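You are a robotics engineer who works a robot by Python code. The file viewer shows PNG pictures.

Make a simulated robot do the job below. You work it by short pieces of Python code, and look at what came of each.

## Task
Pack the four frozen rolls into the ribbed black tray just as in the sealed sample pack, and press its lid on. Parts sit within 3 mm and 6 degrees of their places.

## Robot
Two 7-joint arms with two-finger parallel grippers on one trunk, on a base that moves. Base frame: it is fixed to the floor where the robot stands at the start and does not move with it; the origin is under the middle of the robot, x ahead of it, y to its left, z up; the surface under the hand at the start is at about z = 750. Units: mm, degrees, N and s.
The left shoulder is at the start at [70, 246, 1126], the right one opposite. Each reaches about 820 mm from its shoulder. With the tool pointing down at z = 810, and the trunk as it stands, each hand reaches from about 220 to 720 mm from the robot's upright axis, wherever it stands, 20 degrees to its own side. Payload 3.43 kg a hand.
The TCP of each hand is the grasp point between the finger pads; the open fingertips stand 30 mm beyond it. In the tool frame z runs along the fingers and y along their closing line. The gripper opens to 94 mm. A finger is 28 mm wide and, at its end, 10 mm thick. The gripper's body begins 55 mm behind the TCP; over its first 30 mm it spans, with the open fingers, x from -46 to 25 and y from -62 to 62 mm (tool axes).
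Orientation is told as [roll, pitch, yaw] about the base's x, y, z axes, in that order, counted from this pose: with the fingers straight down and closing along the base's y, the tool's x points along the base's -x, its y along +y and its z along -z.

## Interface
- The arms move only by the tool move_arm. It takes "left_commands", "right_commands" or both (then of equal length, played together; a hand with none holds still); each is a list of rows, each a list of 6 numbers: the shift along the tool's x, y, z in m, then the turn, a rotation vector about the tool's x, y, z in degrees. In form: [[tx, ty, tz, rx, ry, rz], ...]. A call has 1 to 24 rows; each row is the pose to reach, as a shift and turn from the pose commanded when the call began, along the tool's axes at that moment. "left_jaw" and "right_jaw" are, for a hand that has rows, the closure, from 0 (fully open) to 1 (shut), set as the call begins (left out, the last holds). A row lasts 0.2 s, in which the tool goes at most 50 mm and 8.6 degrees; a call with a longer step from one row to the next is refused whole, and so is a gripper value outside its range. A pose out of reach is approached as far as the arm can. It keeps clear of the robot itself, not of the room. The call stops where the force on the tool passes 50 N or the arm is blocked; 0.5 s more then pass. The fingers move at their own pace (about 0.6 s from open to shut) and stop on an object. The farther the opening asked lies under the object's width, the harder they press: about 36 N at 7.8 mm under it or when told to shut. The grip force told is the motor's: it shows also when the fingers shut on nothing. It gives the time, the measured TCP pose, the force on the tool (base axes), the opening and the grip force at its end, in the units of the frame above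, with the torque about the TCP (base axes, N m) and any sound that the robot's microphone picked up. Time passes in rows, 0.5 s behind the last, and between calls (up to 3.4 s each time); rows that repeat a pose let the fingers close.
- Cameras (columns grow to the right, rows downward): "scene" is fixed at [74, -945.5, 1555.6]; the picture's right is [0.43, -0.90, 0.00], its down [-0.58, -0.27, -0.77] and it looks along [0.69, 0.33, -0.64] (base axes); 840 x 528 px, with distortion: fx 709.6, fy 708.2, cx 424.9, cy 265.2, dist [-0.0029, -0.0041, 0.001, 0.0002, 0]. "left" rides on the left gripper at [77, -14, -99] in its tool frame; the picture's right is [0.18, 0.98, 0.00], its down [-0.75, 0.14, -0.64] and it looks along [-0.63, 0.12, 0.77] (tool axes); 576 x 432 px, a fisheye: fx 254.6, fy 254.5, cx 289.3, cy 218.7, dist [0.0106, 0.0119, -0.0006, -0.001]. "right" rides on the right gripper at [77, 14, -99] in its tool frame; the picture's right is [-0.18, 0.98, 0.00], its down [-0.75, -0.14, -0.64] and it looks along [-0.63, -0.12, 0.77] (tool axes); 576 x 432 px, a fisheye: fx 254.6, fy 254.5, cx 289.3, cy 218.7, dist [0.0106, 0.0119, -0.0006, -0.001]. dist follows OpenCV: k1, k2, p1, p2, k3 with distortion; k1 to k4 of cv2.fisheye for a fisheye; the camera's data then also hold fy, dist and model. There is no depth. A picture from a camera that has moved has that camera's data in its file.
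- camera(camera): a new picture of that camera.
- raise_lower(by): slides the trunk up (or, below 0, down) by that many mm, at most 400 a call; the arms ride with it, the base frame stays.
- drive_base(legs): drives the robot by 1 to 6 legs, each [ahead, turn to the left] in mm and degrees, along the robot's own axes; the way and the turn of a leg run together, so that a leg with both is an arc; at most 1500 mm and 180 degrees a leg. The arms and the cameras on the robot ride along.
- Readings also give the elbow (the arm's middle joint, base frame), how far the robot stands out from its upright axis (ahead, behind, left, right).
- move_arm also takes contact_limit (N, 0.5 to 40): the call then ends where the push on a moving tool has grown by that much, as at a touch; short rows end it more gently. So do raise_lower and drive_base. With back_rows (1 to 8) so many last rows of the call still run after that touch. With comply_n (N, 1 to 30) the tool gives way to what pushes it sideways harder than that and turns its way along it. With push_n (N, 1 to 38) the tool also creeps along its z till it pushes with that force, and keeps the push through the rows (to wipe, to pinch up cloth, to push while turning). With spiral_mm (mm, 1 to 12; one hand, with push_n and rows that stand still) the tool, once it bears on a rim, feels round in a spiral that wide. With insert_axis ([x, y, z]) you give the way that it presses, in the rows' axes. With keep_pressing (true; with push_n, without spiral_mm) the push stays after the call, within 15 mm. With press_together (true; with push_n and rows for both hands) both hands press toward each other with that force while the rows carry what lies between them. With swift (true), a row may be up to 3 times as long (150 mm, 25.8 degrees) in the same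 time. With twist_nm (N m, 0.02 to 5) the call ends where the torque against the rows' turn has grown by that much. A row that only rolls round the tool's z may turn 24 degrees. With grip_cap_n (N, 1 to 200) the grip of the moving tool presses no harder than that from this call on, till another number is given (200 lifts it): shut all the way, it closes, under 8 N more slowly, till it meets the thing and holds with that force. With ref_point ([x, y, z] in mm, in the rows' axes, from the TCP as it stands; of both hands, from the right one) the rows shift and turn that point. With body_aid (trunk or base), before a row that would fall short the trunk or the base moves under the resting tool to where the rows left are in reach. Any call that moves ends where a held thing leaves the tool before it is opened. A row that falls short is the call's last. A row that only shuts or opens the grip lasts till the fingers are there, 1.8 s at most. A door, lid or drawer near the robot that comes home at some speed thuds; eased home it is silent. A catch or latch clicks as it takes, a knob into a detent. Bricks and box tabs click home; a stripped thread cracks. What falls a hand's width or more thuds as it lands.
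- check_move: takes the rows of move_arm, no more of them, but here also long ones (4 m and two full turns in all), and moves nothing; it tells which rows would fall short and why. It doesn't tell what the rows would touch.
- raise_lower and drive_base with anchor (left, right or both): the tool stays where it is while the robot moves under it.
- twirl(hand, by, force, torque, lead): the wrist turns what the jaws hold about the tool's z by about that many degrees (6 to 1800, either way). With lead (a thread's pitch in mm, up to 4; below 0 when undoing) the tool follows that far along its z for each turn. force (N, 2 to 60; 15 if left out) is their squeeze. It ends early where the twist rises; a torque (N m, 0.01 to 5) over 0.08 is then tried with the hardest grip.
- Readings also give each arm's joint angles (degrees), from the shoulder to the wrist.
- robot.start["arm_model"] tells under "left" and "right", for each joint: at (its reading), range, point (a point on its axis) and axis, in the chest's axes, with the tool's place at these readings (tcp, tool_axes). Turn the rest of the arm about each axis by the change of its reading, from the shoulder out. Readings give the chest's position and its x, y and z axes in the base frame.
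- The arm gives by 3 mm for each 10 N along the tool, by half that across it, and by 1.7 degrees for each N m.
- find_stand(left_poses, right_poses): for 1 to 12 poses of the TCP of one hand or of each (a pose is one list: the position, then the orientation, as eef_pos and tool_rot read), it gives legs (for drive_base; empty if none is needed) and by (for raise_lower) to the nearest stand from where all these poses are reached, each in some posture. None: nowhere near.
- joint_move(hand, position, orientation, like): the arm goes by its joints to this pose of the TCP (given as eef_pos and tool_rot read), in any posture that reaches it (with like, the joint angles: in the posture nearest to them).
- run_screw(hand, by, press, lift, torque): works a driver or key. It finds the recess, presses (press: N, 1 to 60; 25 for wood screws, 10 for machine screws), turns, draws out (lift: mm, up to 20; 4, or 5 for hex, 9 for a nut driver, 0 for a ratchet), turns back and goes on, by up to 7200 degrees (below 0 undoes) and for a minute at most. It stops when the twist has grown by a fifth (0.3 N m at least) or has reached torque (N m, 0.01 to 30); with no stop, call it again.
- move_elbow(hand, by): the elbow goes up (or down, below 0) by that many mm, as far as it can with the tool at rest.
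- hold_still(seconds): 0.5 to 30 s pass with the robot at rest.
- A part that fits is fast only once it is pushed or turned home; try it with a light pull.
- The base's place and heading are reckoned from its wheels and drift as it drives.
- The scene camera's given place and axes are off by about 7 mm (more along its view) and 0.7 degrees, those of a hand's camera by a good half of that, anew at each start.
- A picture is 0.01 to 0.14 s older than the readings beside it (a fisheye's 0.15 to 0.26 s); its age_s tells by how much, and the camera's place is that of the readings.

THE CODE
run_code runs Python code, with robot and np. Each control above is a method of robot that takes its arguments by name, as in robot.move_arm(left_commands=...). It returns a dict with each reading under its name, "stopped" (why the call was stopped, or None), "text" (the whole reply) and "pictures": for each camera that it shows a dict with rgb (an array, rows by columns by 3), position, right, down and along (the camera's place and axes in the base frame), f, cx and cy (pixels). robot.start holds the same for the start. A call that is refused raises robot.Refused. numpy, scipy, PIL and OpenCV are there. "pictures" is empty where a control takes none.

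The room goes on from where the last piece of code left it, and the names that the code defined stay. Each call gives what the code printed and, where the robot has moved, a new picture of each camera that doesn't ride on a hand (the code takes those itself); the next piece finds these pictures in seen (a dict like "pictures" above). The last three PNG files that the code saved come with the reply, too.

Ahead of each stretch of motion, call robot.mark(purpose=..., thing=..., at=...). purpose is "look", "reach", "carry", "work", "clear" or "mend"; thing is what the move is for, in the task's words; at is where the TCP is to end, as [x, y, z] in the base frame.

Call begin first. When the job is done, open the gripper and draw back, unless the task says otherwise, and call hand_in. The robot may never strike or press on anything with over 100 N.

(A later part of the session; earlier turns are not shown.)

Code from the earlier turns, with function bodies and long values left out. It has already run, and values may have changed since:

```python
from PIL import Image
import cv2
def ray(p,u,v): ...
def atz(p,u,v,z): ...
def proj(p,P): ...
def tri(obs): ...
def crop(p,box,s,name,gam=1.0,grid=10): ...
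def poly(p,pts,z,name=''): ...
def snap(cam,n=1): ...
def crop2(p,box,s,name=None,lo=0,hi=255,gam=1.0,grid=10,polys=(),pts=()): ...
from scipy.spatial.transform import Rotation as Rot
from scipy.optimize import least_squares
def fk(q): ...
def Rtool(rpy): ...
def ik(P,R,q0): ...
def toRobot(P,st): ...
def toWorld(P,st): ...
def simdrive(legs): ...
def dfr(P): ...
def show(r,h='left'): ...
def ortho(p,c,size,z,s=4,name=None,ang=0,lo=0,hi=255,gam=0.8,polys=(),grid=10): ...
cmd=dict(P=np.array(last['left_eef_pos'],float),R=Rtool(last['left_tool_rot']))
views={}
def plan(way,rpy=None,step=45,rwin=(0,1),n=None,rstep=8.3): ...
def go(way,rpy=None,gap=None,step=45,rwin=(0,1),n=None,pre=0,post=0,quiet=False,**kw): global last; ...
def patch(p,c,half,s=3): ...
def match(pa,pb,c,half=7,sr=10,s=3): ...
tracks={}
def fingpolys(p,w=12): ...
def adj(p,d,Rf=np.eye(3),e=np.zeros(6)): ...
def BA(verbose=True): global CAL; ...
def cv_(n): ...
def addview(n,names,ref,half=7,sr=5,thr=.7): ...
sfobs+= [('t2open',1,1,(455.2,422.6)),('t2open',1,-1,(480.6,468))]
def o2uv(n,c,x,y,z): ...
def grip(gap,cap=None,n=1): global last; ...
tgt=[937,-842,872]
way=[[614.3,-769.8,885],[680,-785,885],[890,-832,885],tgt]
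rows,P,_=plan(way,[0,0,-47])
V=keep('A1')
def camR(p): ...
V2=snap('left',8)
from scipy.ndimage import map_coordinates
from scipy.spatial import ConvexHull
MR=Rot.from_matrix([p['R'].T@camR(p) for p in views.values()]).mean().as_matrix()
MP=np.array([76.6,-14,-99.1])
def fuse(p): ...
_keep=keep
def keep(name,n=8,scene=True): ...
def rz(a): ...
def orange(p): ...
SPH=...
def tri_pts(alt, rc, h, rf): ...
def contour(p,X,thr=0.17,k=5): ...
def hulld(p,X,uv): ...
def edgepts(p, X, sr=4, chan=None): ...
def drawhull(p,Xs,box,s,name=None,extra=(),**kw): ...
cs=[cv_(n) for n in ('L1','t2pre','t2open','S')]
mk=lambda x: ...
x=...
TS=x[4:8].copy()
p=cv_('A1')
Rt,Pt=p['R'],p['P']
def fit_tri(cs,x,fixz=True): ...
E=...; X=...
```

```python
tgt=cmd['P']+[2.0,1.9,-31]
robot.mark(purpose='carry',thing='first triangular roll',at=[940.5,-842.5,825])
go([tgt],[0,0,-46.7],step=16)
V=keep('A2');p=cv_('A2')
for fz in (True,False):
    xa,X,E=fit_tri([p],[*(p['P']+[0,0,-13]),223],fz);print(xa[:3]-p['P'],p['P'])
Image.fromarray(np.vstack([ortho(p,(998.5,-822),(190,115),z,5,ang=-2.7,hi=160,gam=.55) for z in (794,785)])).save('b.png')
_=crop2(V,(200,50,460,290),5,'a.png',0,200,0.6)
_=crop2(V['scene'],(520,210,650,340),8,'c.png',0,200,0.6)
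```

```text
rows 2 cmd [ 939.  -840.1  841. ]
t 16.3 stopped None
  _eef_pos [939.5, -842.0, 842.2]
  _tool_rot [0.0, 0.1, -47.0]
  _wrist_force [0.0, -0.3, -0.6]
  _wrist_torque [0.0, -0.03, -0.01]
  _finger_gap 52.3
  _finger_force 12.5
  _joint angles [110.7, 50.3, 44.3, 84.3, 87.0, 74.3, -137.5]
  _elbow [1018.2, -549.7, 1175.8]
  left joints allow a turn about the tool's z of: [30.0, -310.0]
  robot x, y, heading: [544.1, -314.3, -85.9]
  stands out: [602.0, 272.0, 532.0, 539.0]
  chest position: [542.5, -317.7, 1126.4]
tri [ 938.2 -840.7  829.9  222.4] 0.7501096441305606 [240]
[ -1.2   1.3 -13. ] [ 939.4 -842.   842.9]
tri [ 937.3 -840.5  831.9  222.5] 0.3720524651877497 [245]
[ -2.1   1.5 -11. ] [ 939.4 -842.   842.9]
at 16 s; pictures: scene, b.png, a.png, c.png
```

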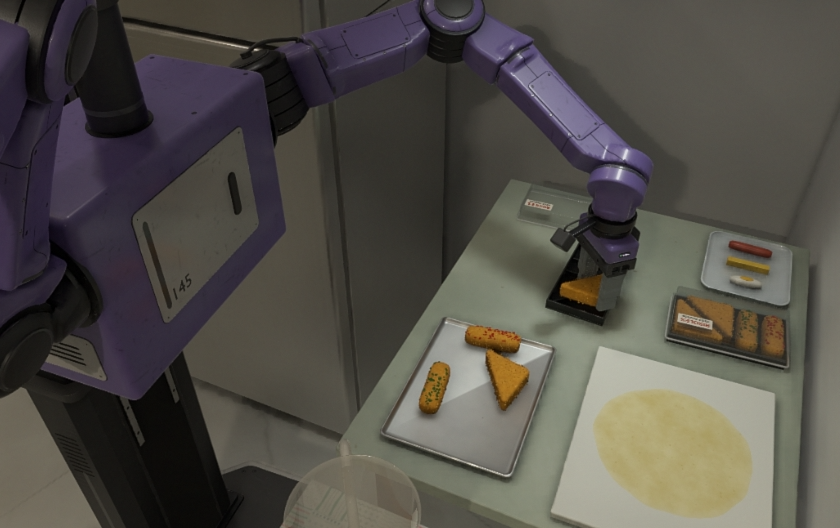

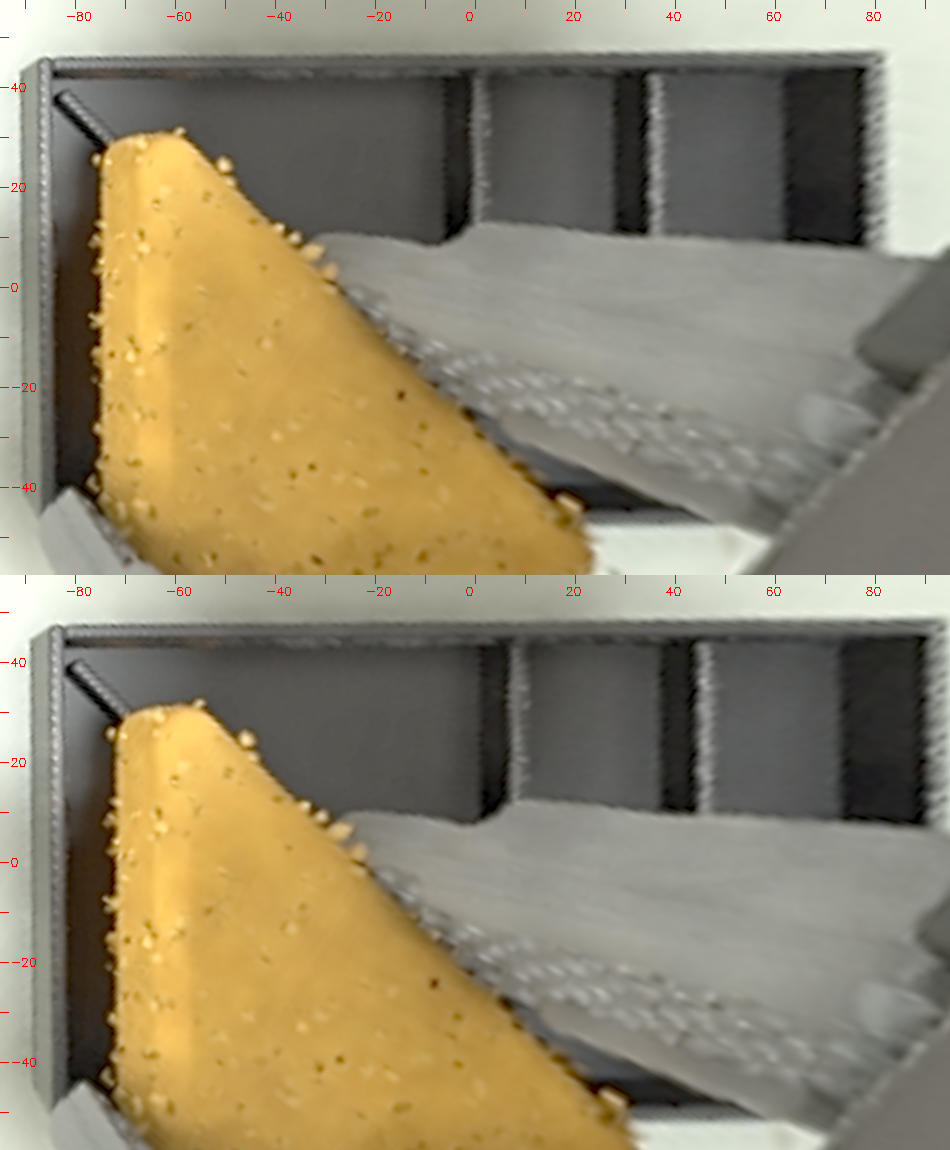

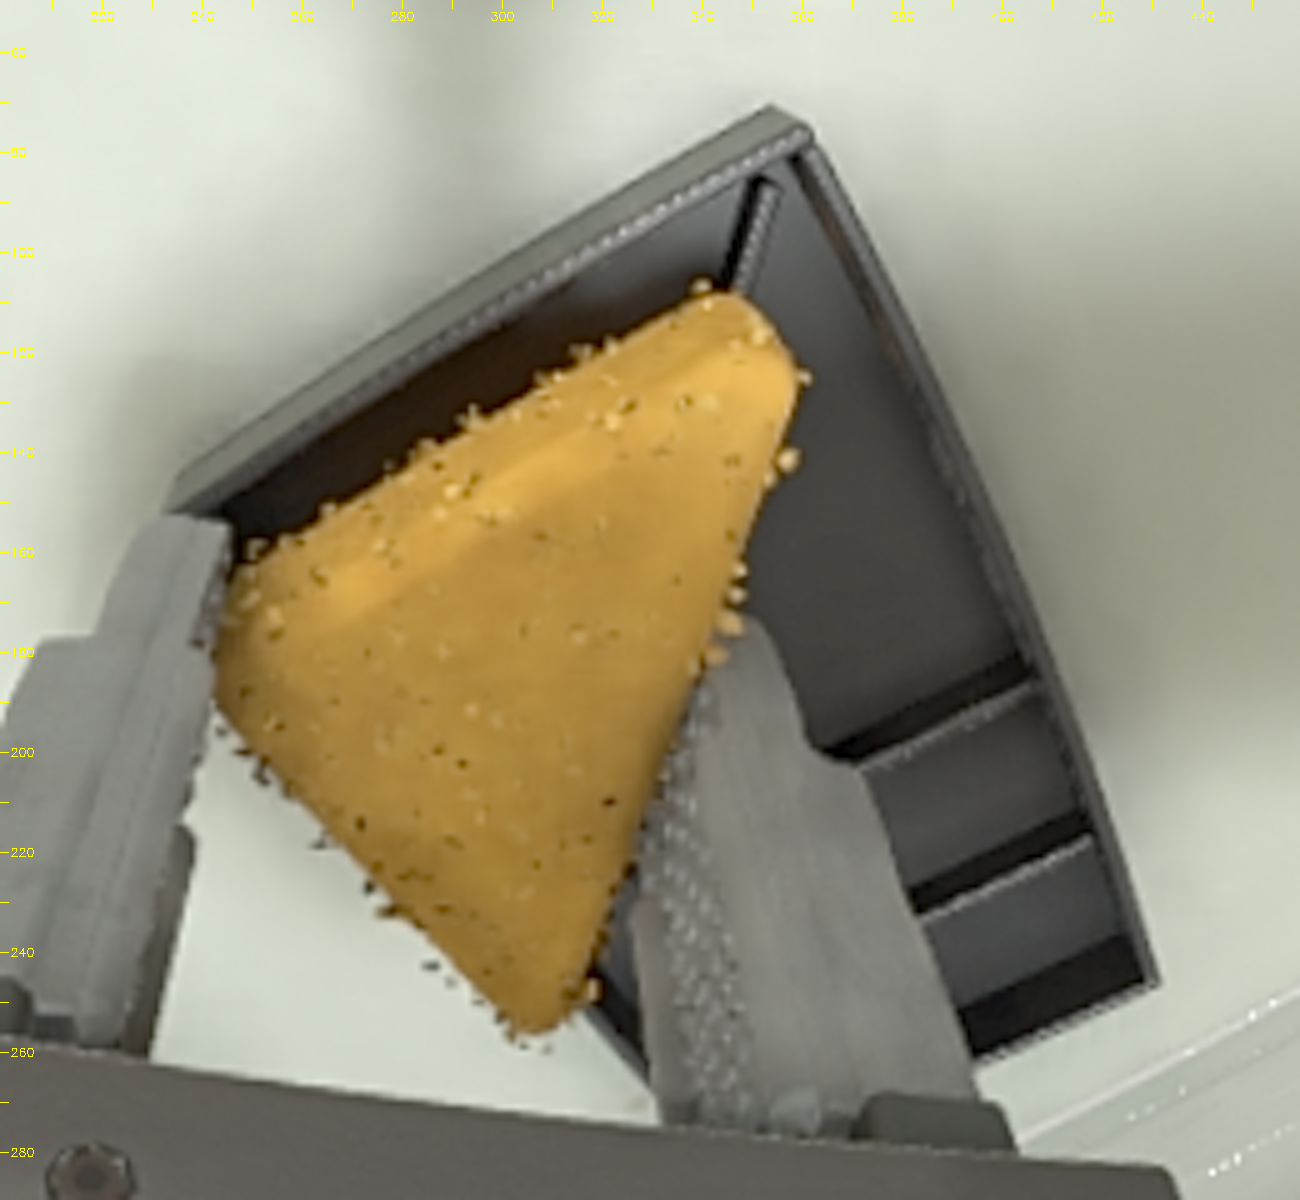

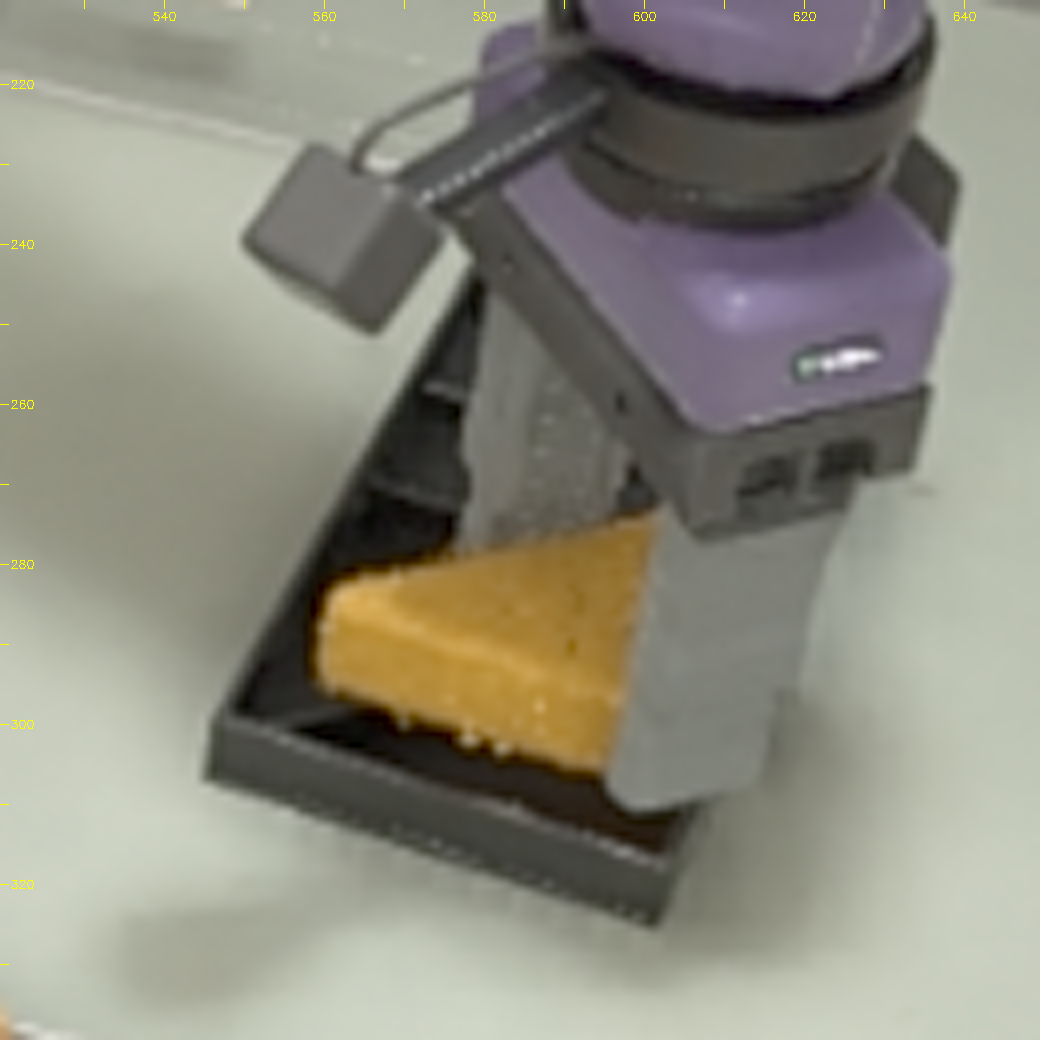

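```python
go([cmd['P']+[-2.3,0,-4],cmd['P']+[-2.3,0,-13]],step=8,contact_limit=3)
V=keep('A3');p=cv_('A3')
for fz in (True,False):
    xa,X,E=fit_tri([p],[*(p['P']+[0,0,-13]),223],fz);print(xa[:3]-p['P'],p['P'])
Image.fromarray(np.vstack([ortho(p,(998.5,-822),(190,115),z,5,ang=-2.7,hi=160,gam=.55) for z in (794,785)])).save('b.png')
_=crop2(V,(200,50,460,290),5,'a.png',0,200,0.6)
_=crop2(V['scene'],(520,210,650,340),8,'c.png',0,200,0.6)
```

```text
rows 2 cmd [ 936.7 -840.1  828. ]
t 17.2 stopped None
  _eef_pos [937.7, -842.4, 830.1]
  _tool_rot [0.2, 0.0, -46.9]
  _wrist_force [0.5, -0.2, -1.6]
  _wrist_torque [-0.03, 0.04, 0.0]
  _finger_gap 52.3
  _finger_force 13.3
  _joint angles [108.8, 49.8, 44.5, 83.7, 87.1, 72.7, -136.8]
  _elbow [1014.2, -554.3, 1170.5]
  left joints allow a turn about the tool's z of: [30.0, -310.0]
  robot x, y, heading: [544.1, -314.3, -85.9]
  stands out: [602.0, 272.0, 530.0, 539.0]
  chest position: [542.6, -317.8, 1126.4]
tri [ 936.7 -840.2  817.   222.5] 0.8700137393431078 [244]
[ -1.2   1.3 -13. ] [ 937.9 -841.5  830. ]
tri [ 935.7 -840.   819.2  222.6] 0.35987385471196376 [241]
[ -2.2   1.5 -10.8] [ 937.9 -841.5  830. ]
at 17 s; pictures: scene, b.png, a.png, c.png
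```

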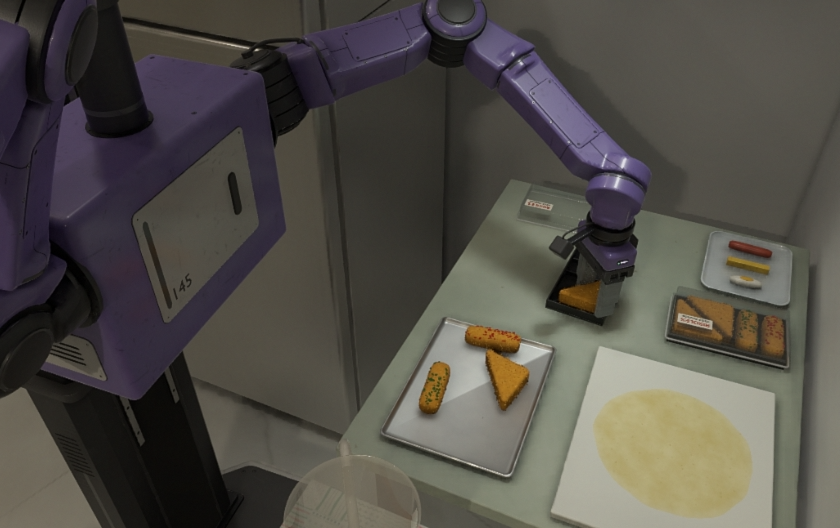

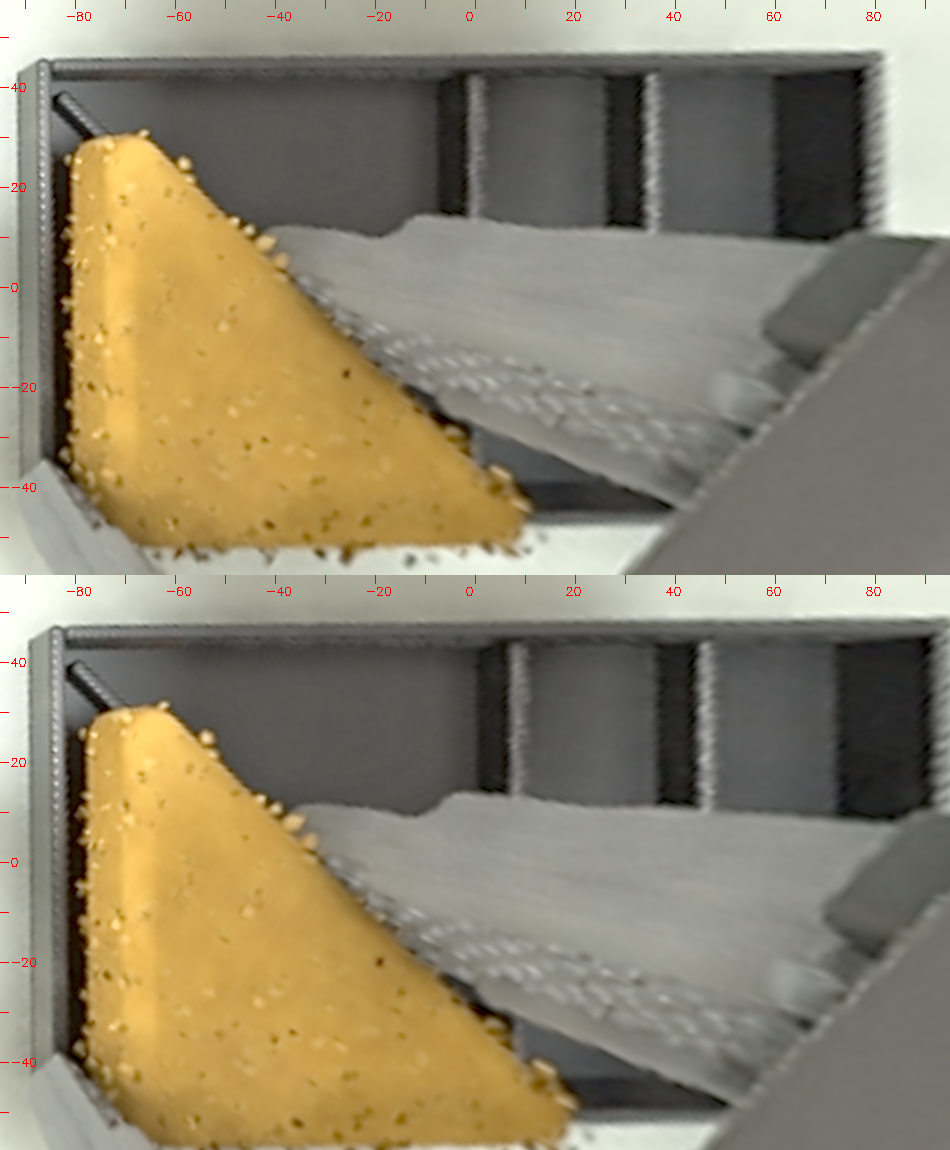

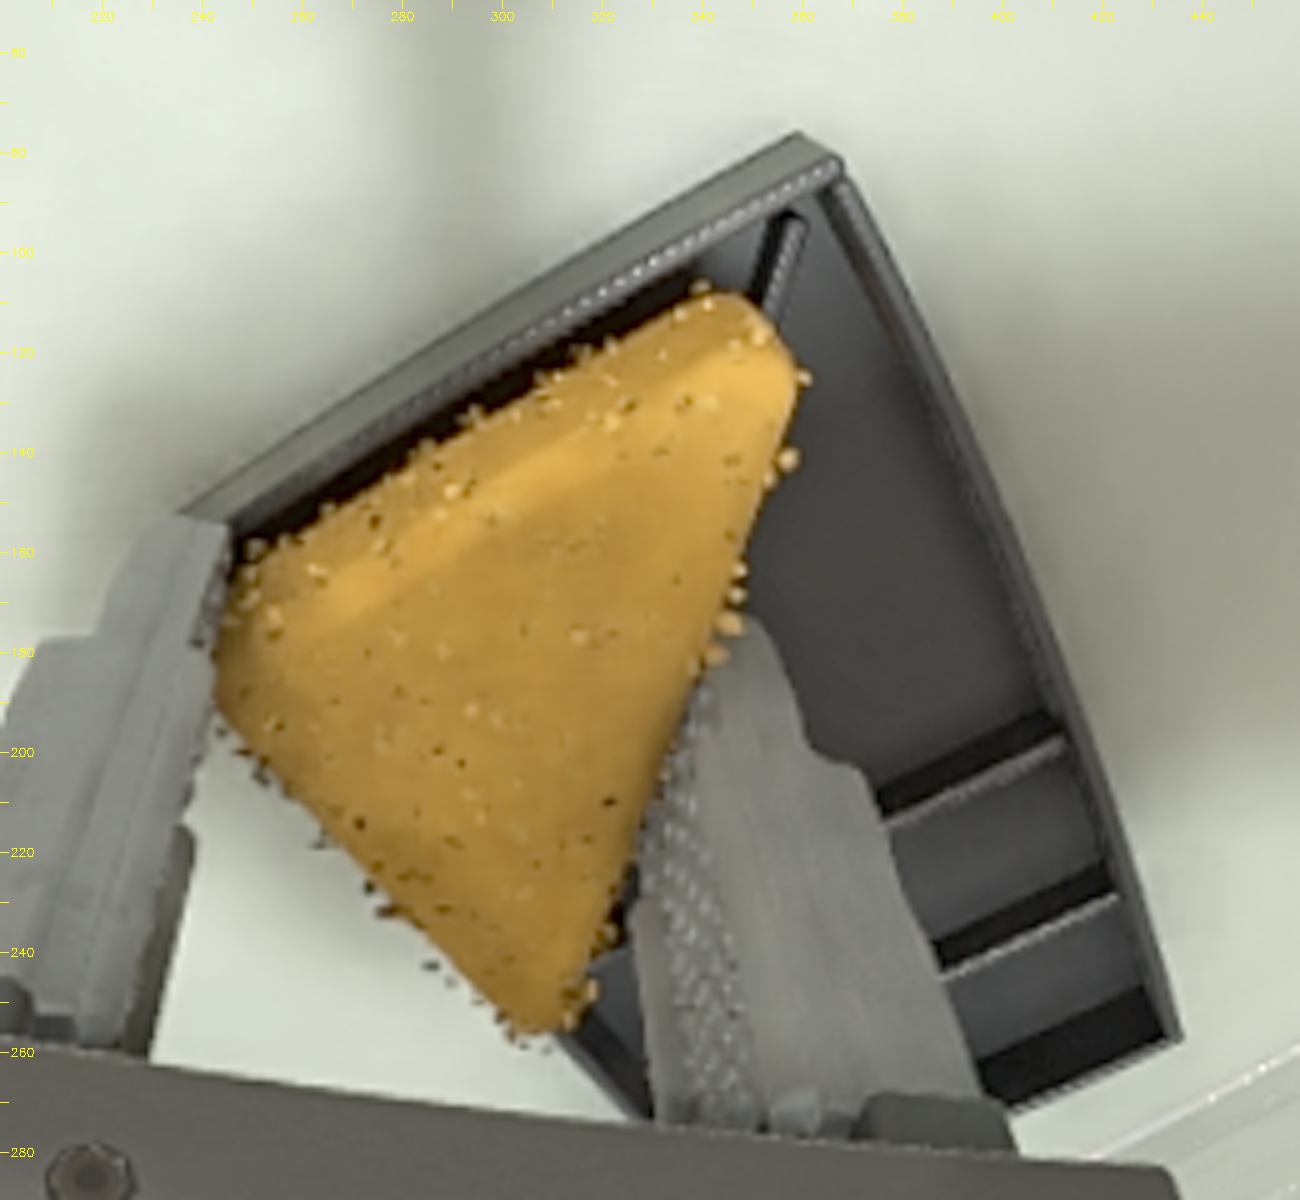

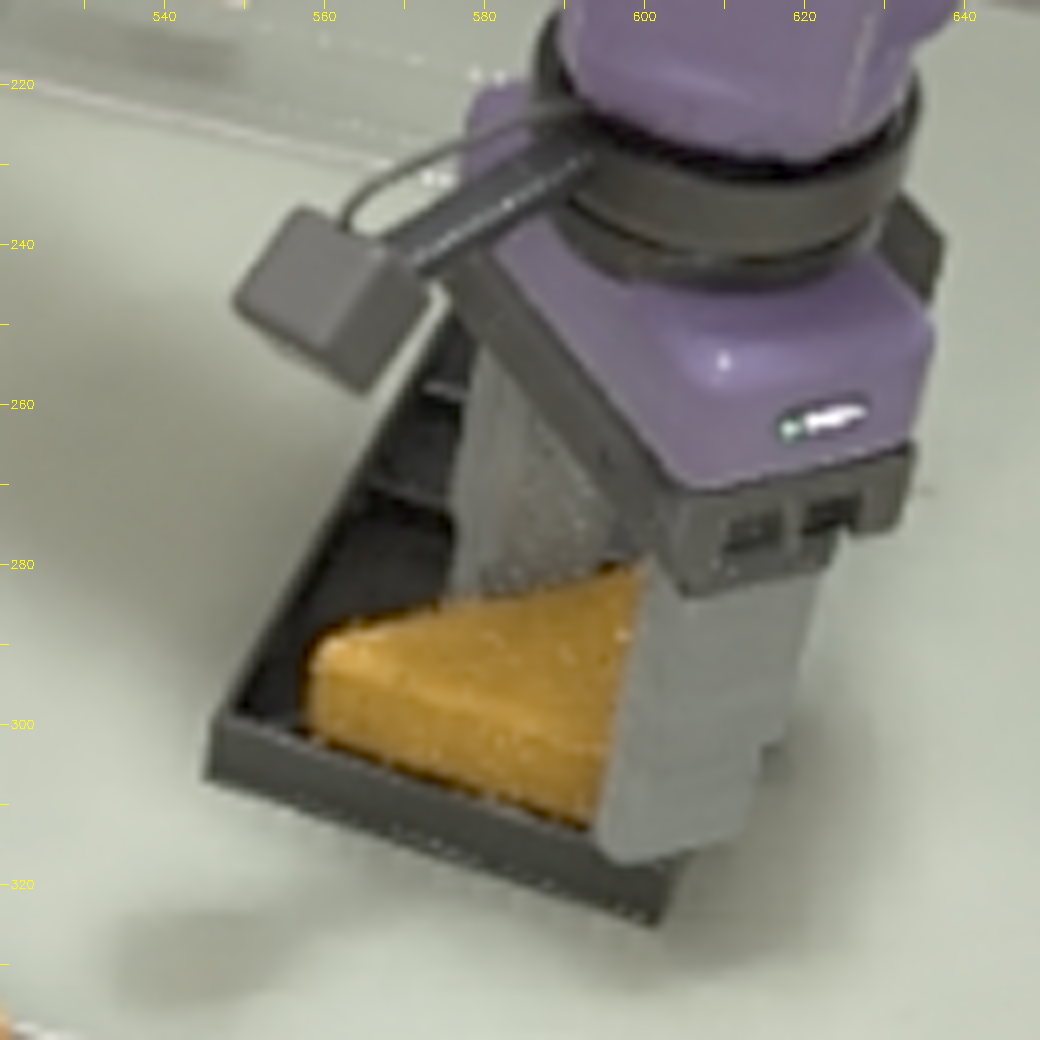

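```python
go([cmd['P']+[-1.6,-0.5,-6]],step=2.2,contact_limit=2.5)
V=keep('A4');p=cv_('A4')
for fz in (False,):
    xa,X,E=fit_tri([p],[*(p['P']+[0,0,-13]),223],fz);print(xa[:3]-p['P'],p['P'])
Image.fromarray(np.vstack([ortho(p,(998.5,-822),(190,115),z,5,ang=-2.7,hi=160,gam=.55) for z in (794,)])).save('b.png')
_=crop2(V['scene'],(520,230,650,340),8,'c.png',0,200,0.6)
```

```text
rows 4 cmd [ 935.1 -840.6  822. ]
t 18.5 stopped stopped in row 4 (left hand): the force on the tool changed by as much as was asked; the commanded pose now lies on the row's line, as far along as the tool got
  _eef_pos [937.3, -840.9, 827.1]
  _tool_rot [0.1, 0.0, -47.0]
  _wrist_force [-0.5, -0.9, 0.6]
  _wrist_torque [-0.04, 0.02, -0.01]
  _finger_gap 52.3
  _finger_force 13.2
  _joint angles [108.6, 49.7, 44.6, 83.8, 87.1, 72.3, -136.4]
  _elbow [1013.5, -556.4, 1173.8]
  left joints allow a turn about the tool's z of: [30.0, -310.0]
  robot x, y, heading: [544.1, -314.3, -85.9]
  stands out: [601.0, 272.0, 530.0, 539.0]
  chest position: [542.3, -317.7, 1126.4]
  stopped in row 4 (left hand): the force on the tool changed by as much as was asked; the commanded pose now lies on the row's line, as far along as the tool got
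tri [ 934.9 -840.   816.5  222.5] 0.13583183964669132 [235]
[ -2.2   1.5 -10.8] [ 937.1 -841.5  827.3]
at 18 s; pictures: scene, b.png, c.png
```

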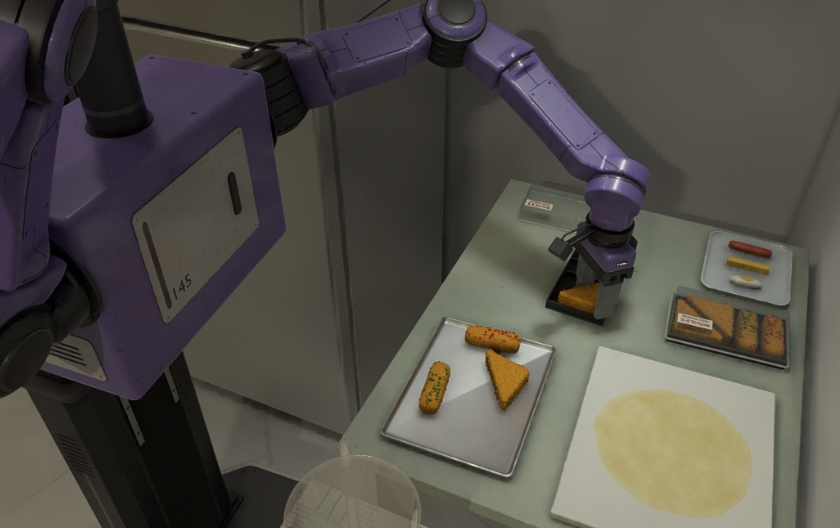

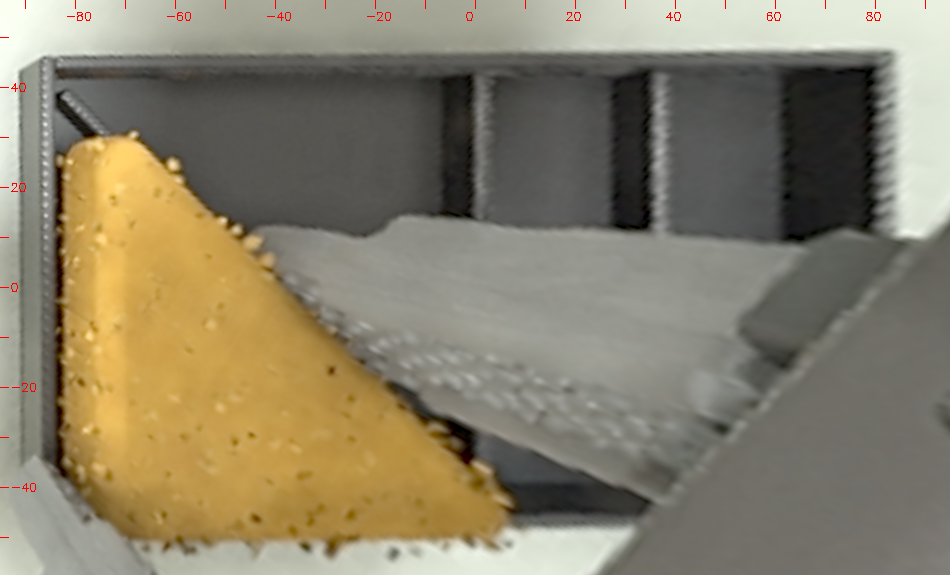

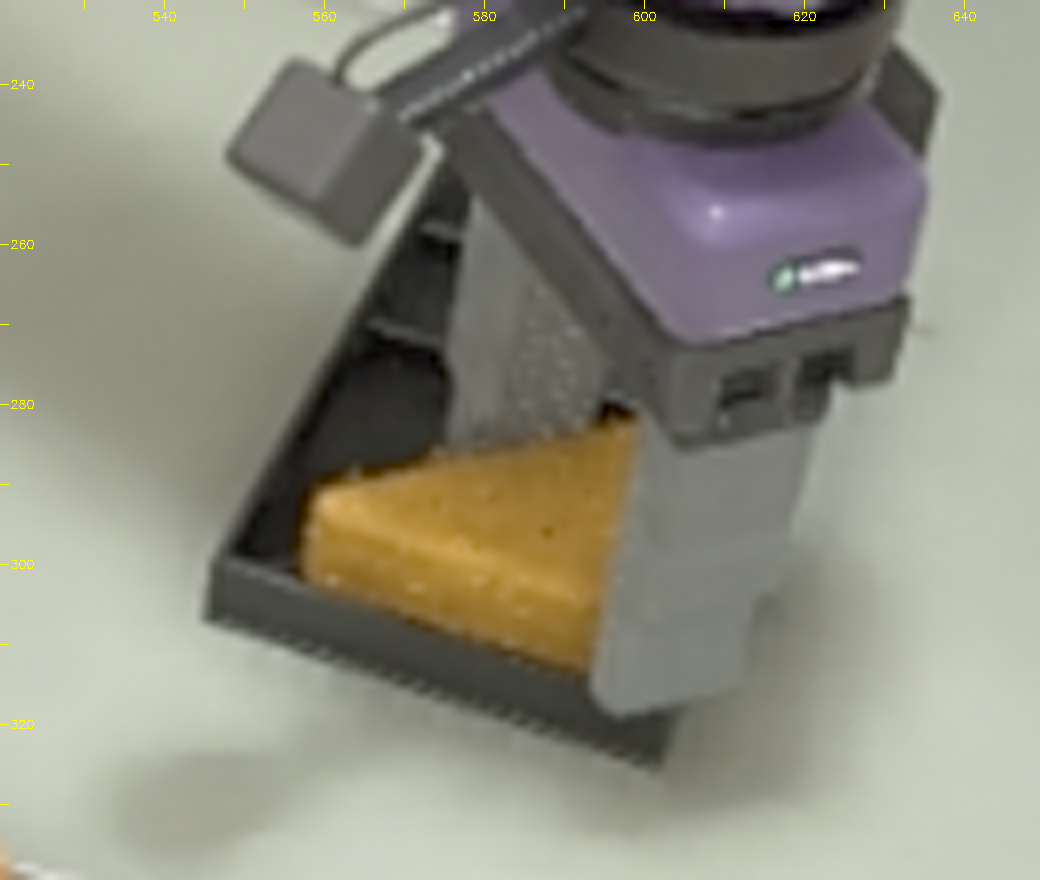

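```python
cmd['P']=np.array([936,-840.3,825.5]);cmd['R']=Rtool([0,0,-46.7])
robot.mark(purpose='clear',thing='first triangular roll',at=[937,-841,828])
go([cmd['P']+[0,0,1]],gap=58)
V=keep('A5');p=cv_('A5')
for fz in (False,):
    xa,X,E=fit_tri([p],[*(p['P']+[-1,1,-20]),223],fz);print(xa[:3]-p['P'],p['P'])
drawhull(p,[X],(200,60,460,290),5,'a.png',E[0],hi=220,gam=.7)
Image.fromarray(np.vstack([ortho(p,(998.5,-822),(190,115),z,5,ang=-2.7,hi=160,gam=.55) for z in (795,)])).save('b.png')
_=crop2(V['scene'],(520,230,650,340),8,'c.png',0,200,0.6)
```

```text
rows 1 cmd [ 936.  -840.3  826.5]
t 19.4 stopped None
  _eef_pos [937.9, -840.0, 829.5]
  _tool_rot [0.1, 0.0, -46.6]
  _wrist_force [-0.5, -0.1, 0.3]
  _wrist_torque [0.03, 0.02, -0.01]
  _finger_gap 57.7
  _finger_force 0.0
  _joint angles [108.8, 49.8, 44.6, 83.9, 87.1, 72.5, -136.1]
  _elbow [1015.2, -553.5, 1171.2]
  left joints allow a turn about the tool's z of: [30.0, -310.0]
  robot x, y, heading: [544.1, -314.3, -85.9]
  stands out: [601.0, 272.0, 530.0, 539.0]
  chest position: [542.5, -317.7, 1126.4]
tri [ 941.2 -844.9  803.2  222.8] 0.3513325770753113 [184]
[  3.3  -4.5 -26.5] [ 937.9 -840.4  829.7]
at 19 s; pictures: scene, a.png, b.png, c.png
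```

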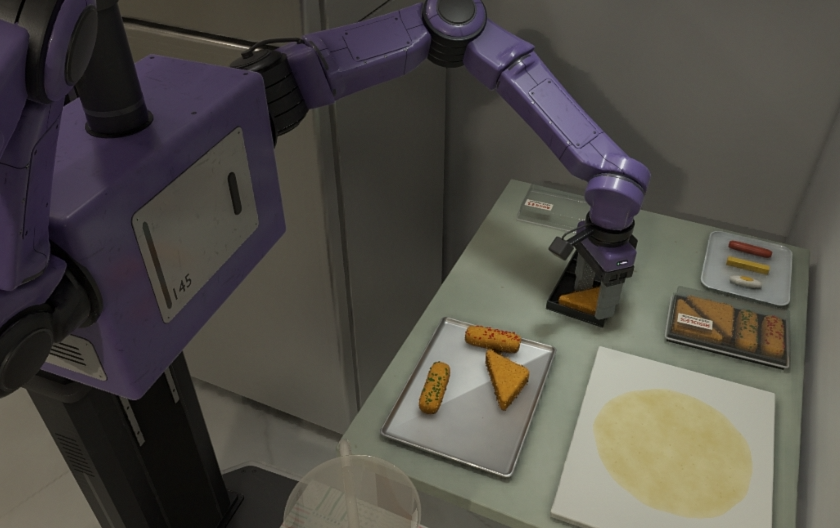

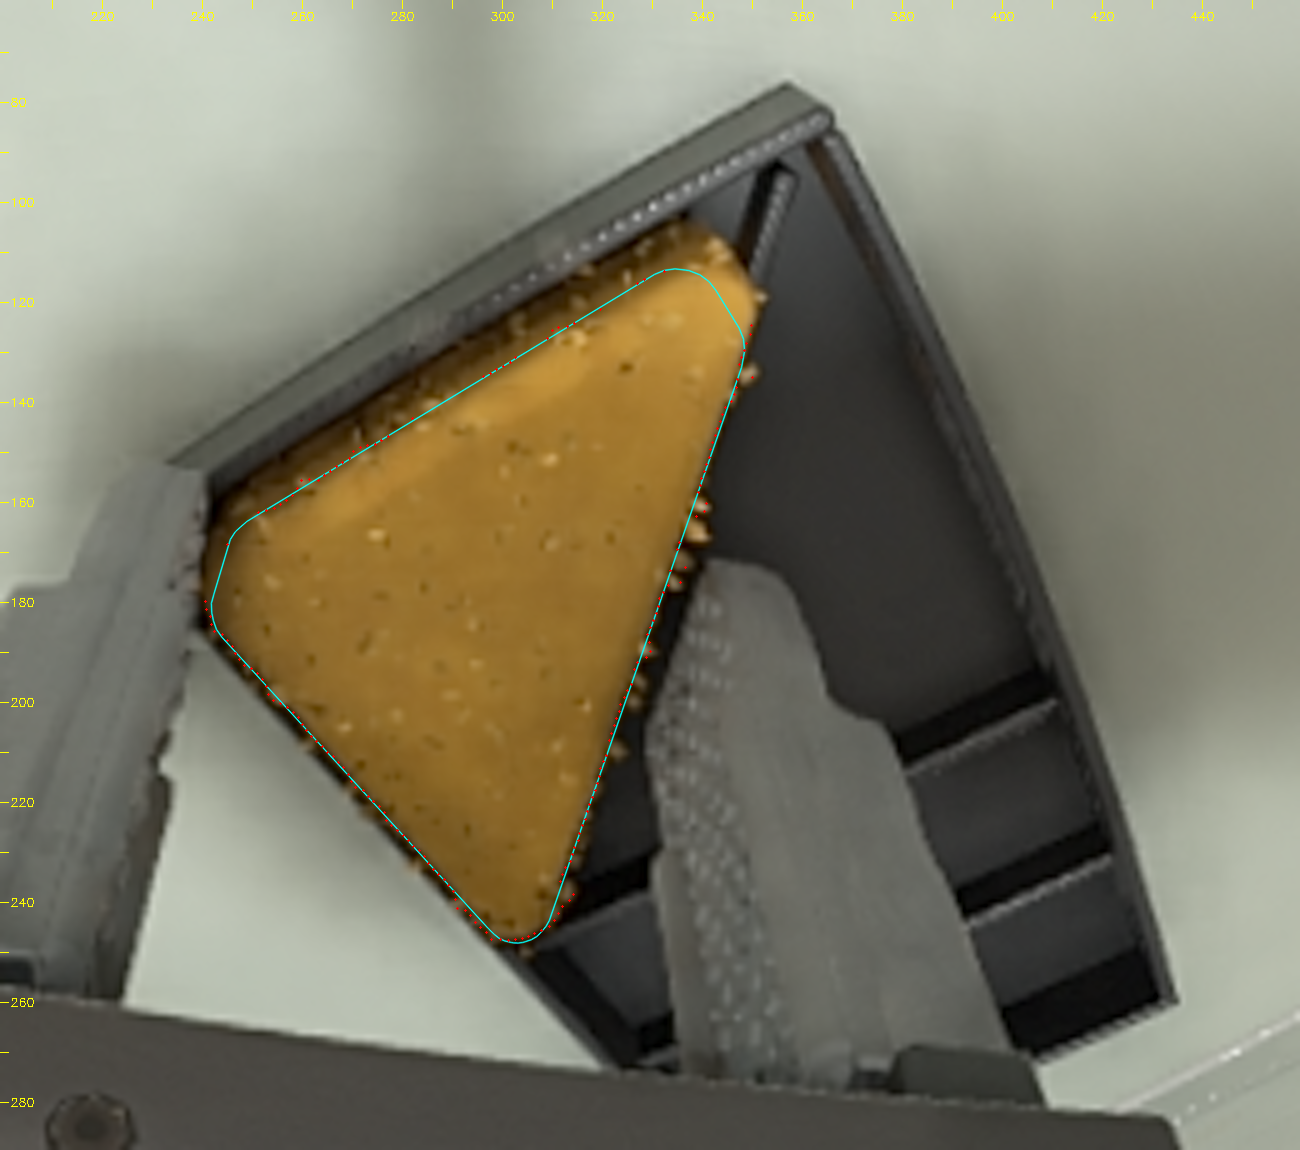

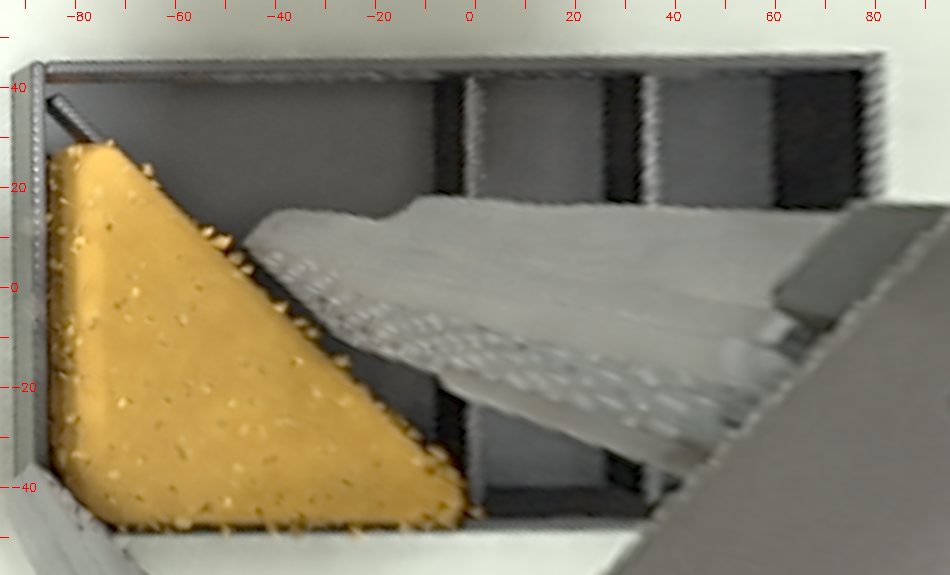

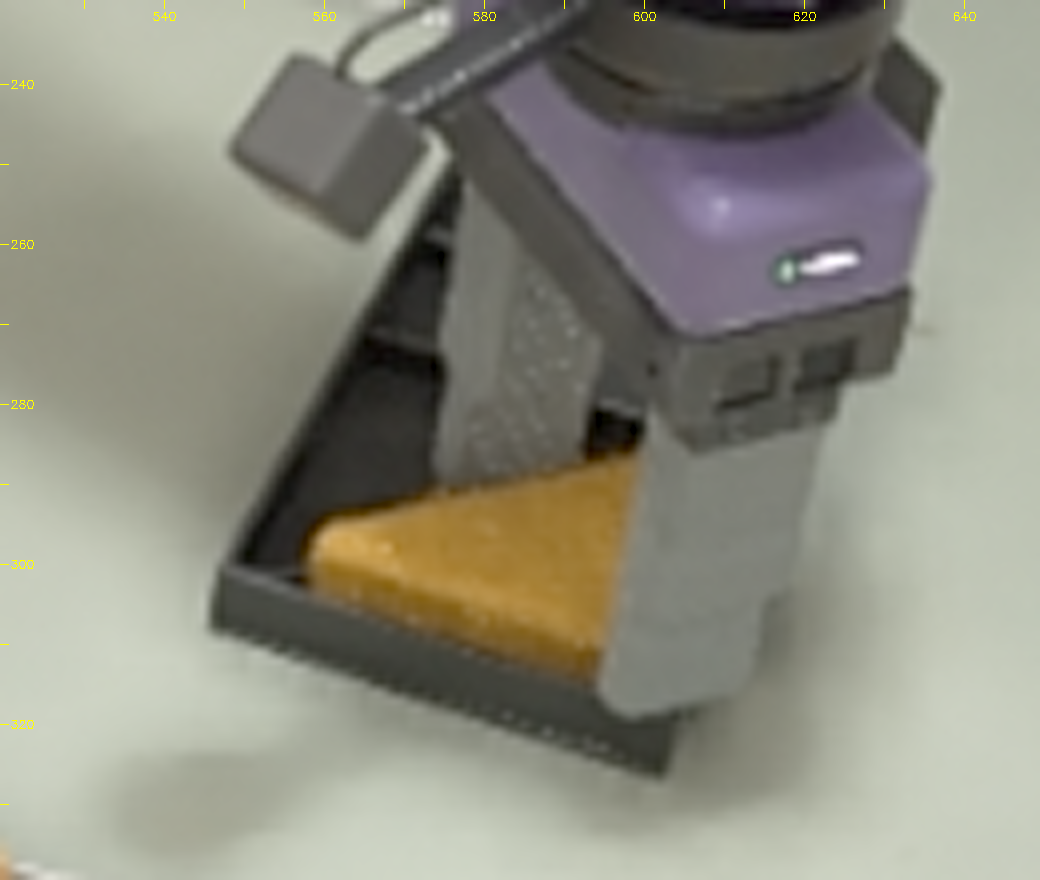

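```python
x1,X,E=fit_tri([cv_('L1'),cv_('S')],[736,-776,806.7,-56],True)
A=drawhull(cv_('L1'),[X],(355,125,445,195),7,None,E[0]);B=drawhull(cv_('S'),[X],(465,342,555,412),7,None,E[1]);Image.fromarray(np.hstack([A,B])).save('c.png')
tgt=[x1[0]-1,x1[1]+1,862];yaw=x1[3]+90
way=[cmd['P']+[0,0,70],[880,-822,900],[780,-788,900],[tgt[0],tgt[1],900],tgt]
rows,P,_=plan(way,[0,0,yaw],rwin=(.15,.9));print(robot.check_move(left_commands=rows)['text'])
robot.mark(purpose='reach',thing='second triangular roll',at=[float(v) for v in tgt])
go(way,[0,0,yaw],rwin=(.15,.9),gap=58)
V=keep('t1pre');p=cv_('t1pre')
for fz in (False,True): x1b,X,E=fit_tri([p],x1,fz)
drawhull(p,[X],(150,60,450,290),4,'a.png',E[0],hi=220,gam=.7)
_=crop2(V['scene'],(520,230,650,340),8,'b.png',0,200,0.6)
```

```text
tri [ 736.5 -775.4  806.7  -56. ] 0.37085250284451377 [111, 94]
every row is in reach
rows 13 cmd [ 735.5 -774.4  862. ]
t 22.6 stopped None
  _eef_pos [737.1, -774.7, 864.5]
  _tool_rot [-0.2, 0.2, 34.0]
  _wrist_force [-0.6, -0.6, -0.4]
  _wrist_torque [-0.03, 0.0, 0.0]
  _finger_gap 57.7
  _finger_force 0.1
  _joint angles [112.2, 39.0, 52.5, 108.5, 79.2, 74.5, -19.7]
  _elbow [974.4, -585.5, 1199.5]
  left joints allow a turn about the tool's z of: [150.0, -200.0]
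  robot x, y, heading: [544.1, -314.3, -85.9]
  stands out: [545.0, 272.0, 487.0, 539.0]
  chest position: [542.3, -317.6, 1126.4]
tri [ 734.8 -774.8  809.1  -55.4] 0.35921424466505414 [218]
tri [ 735.3 -774.1  806.7  -55.5] 0.6104637436436064 [213]
at 23 s; pictures: scene, c.png, a.png, b.png
```

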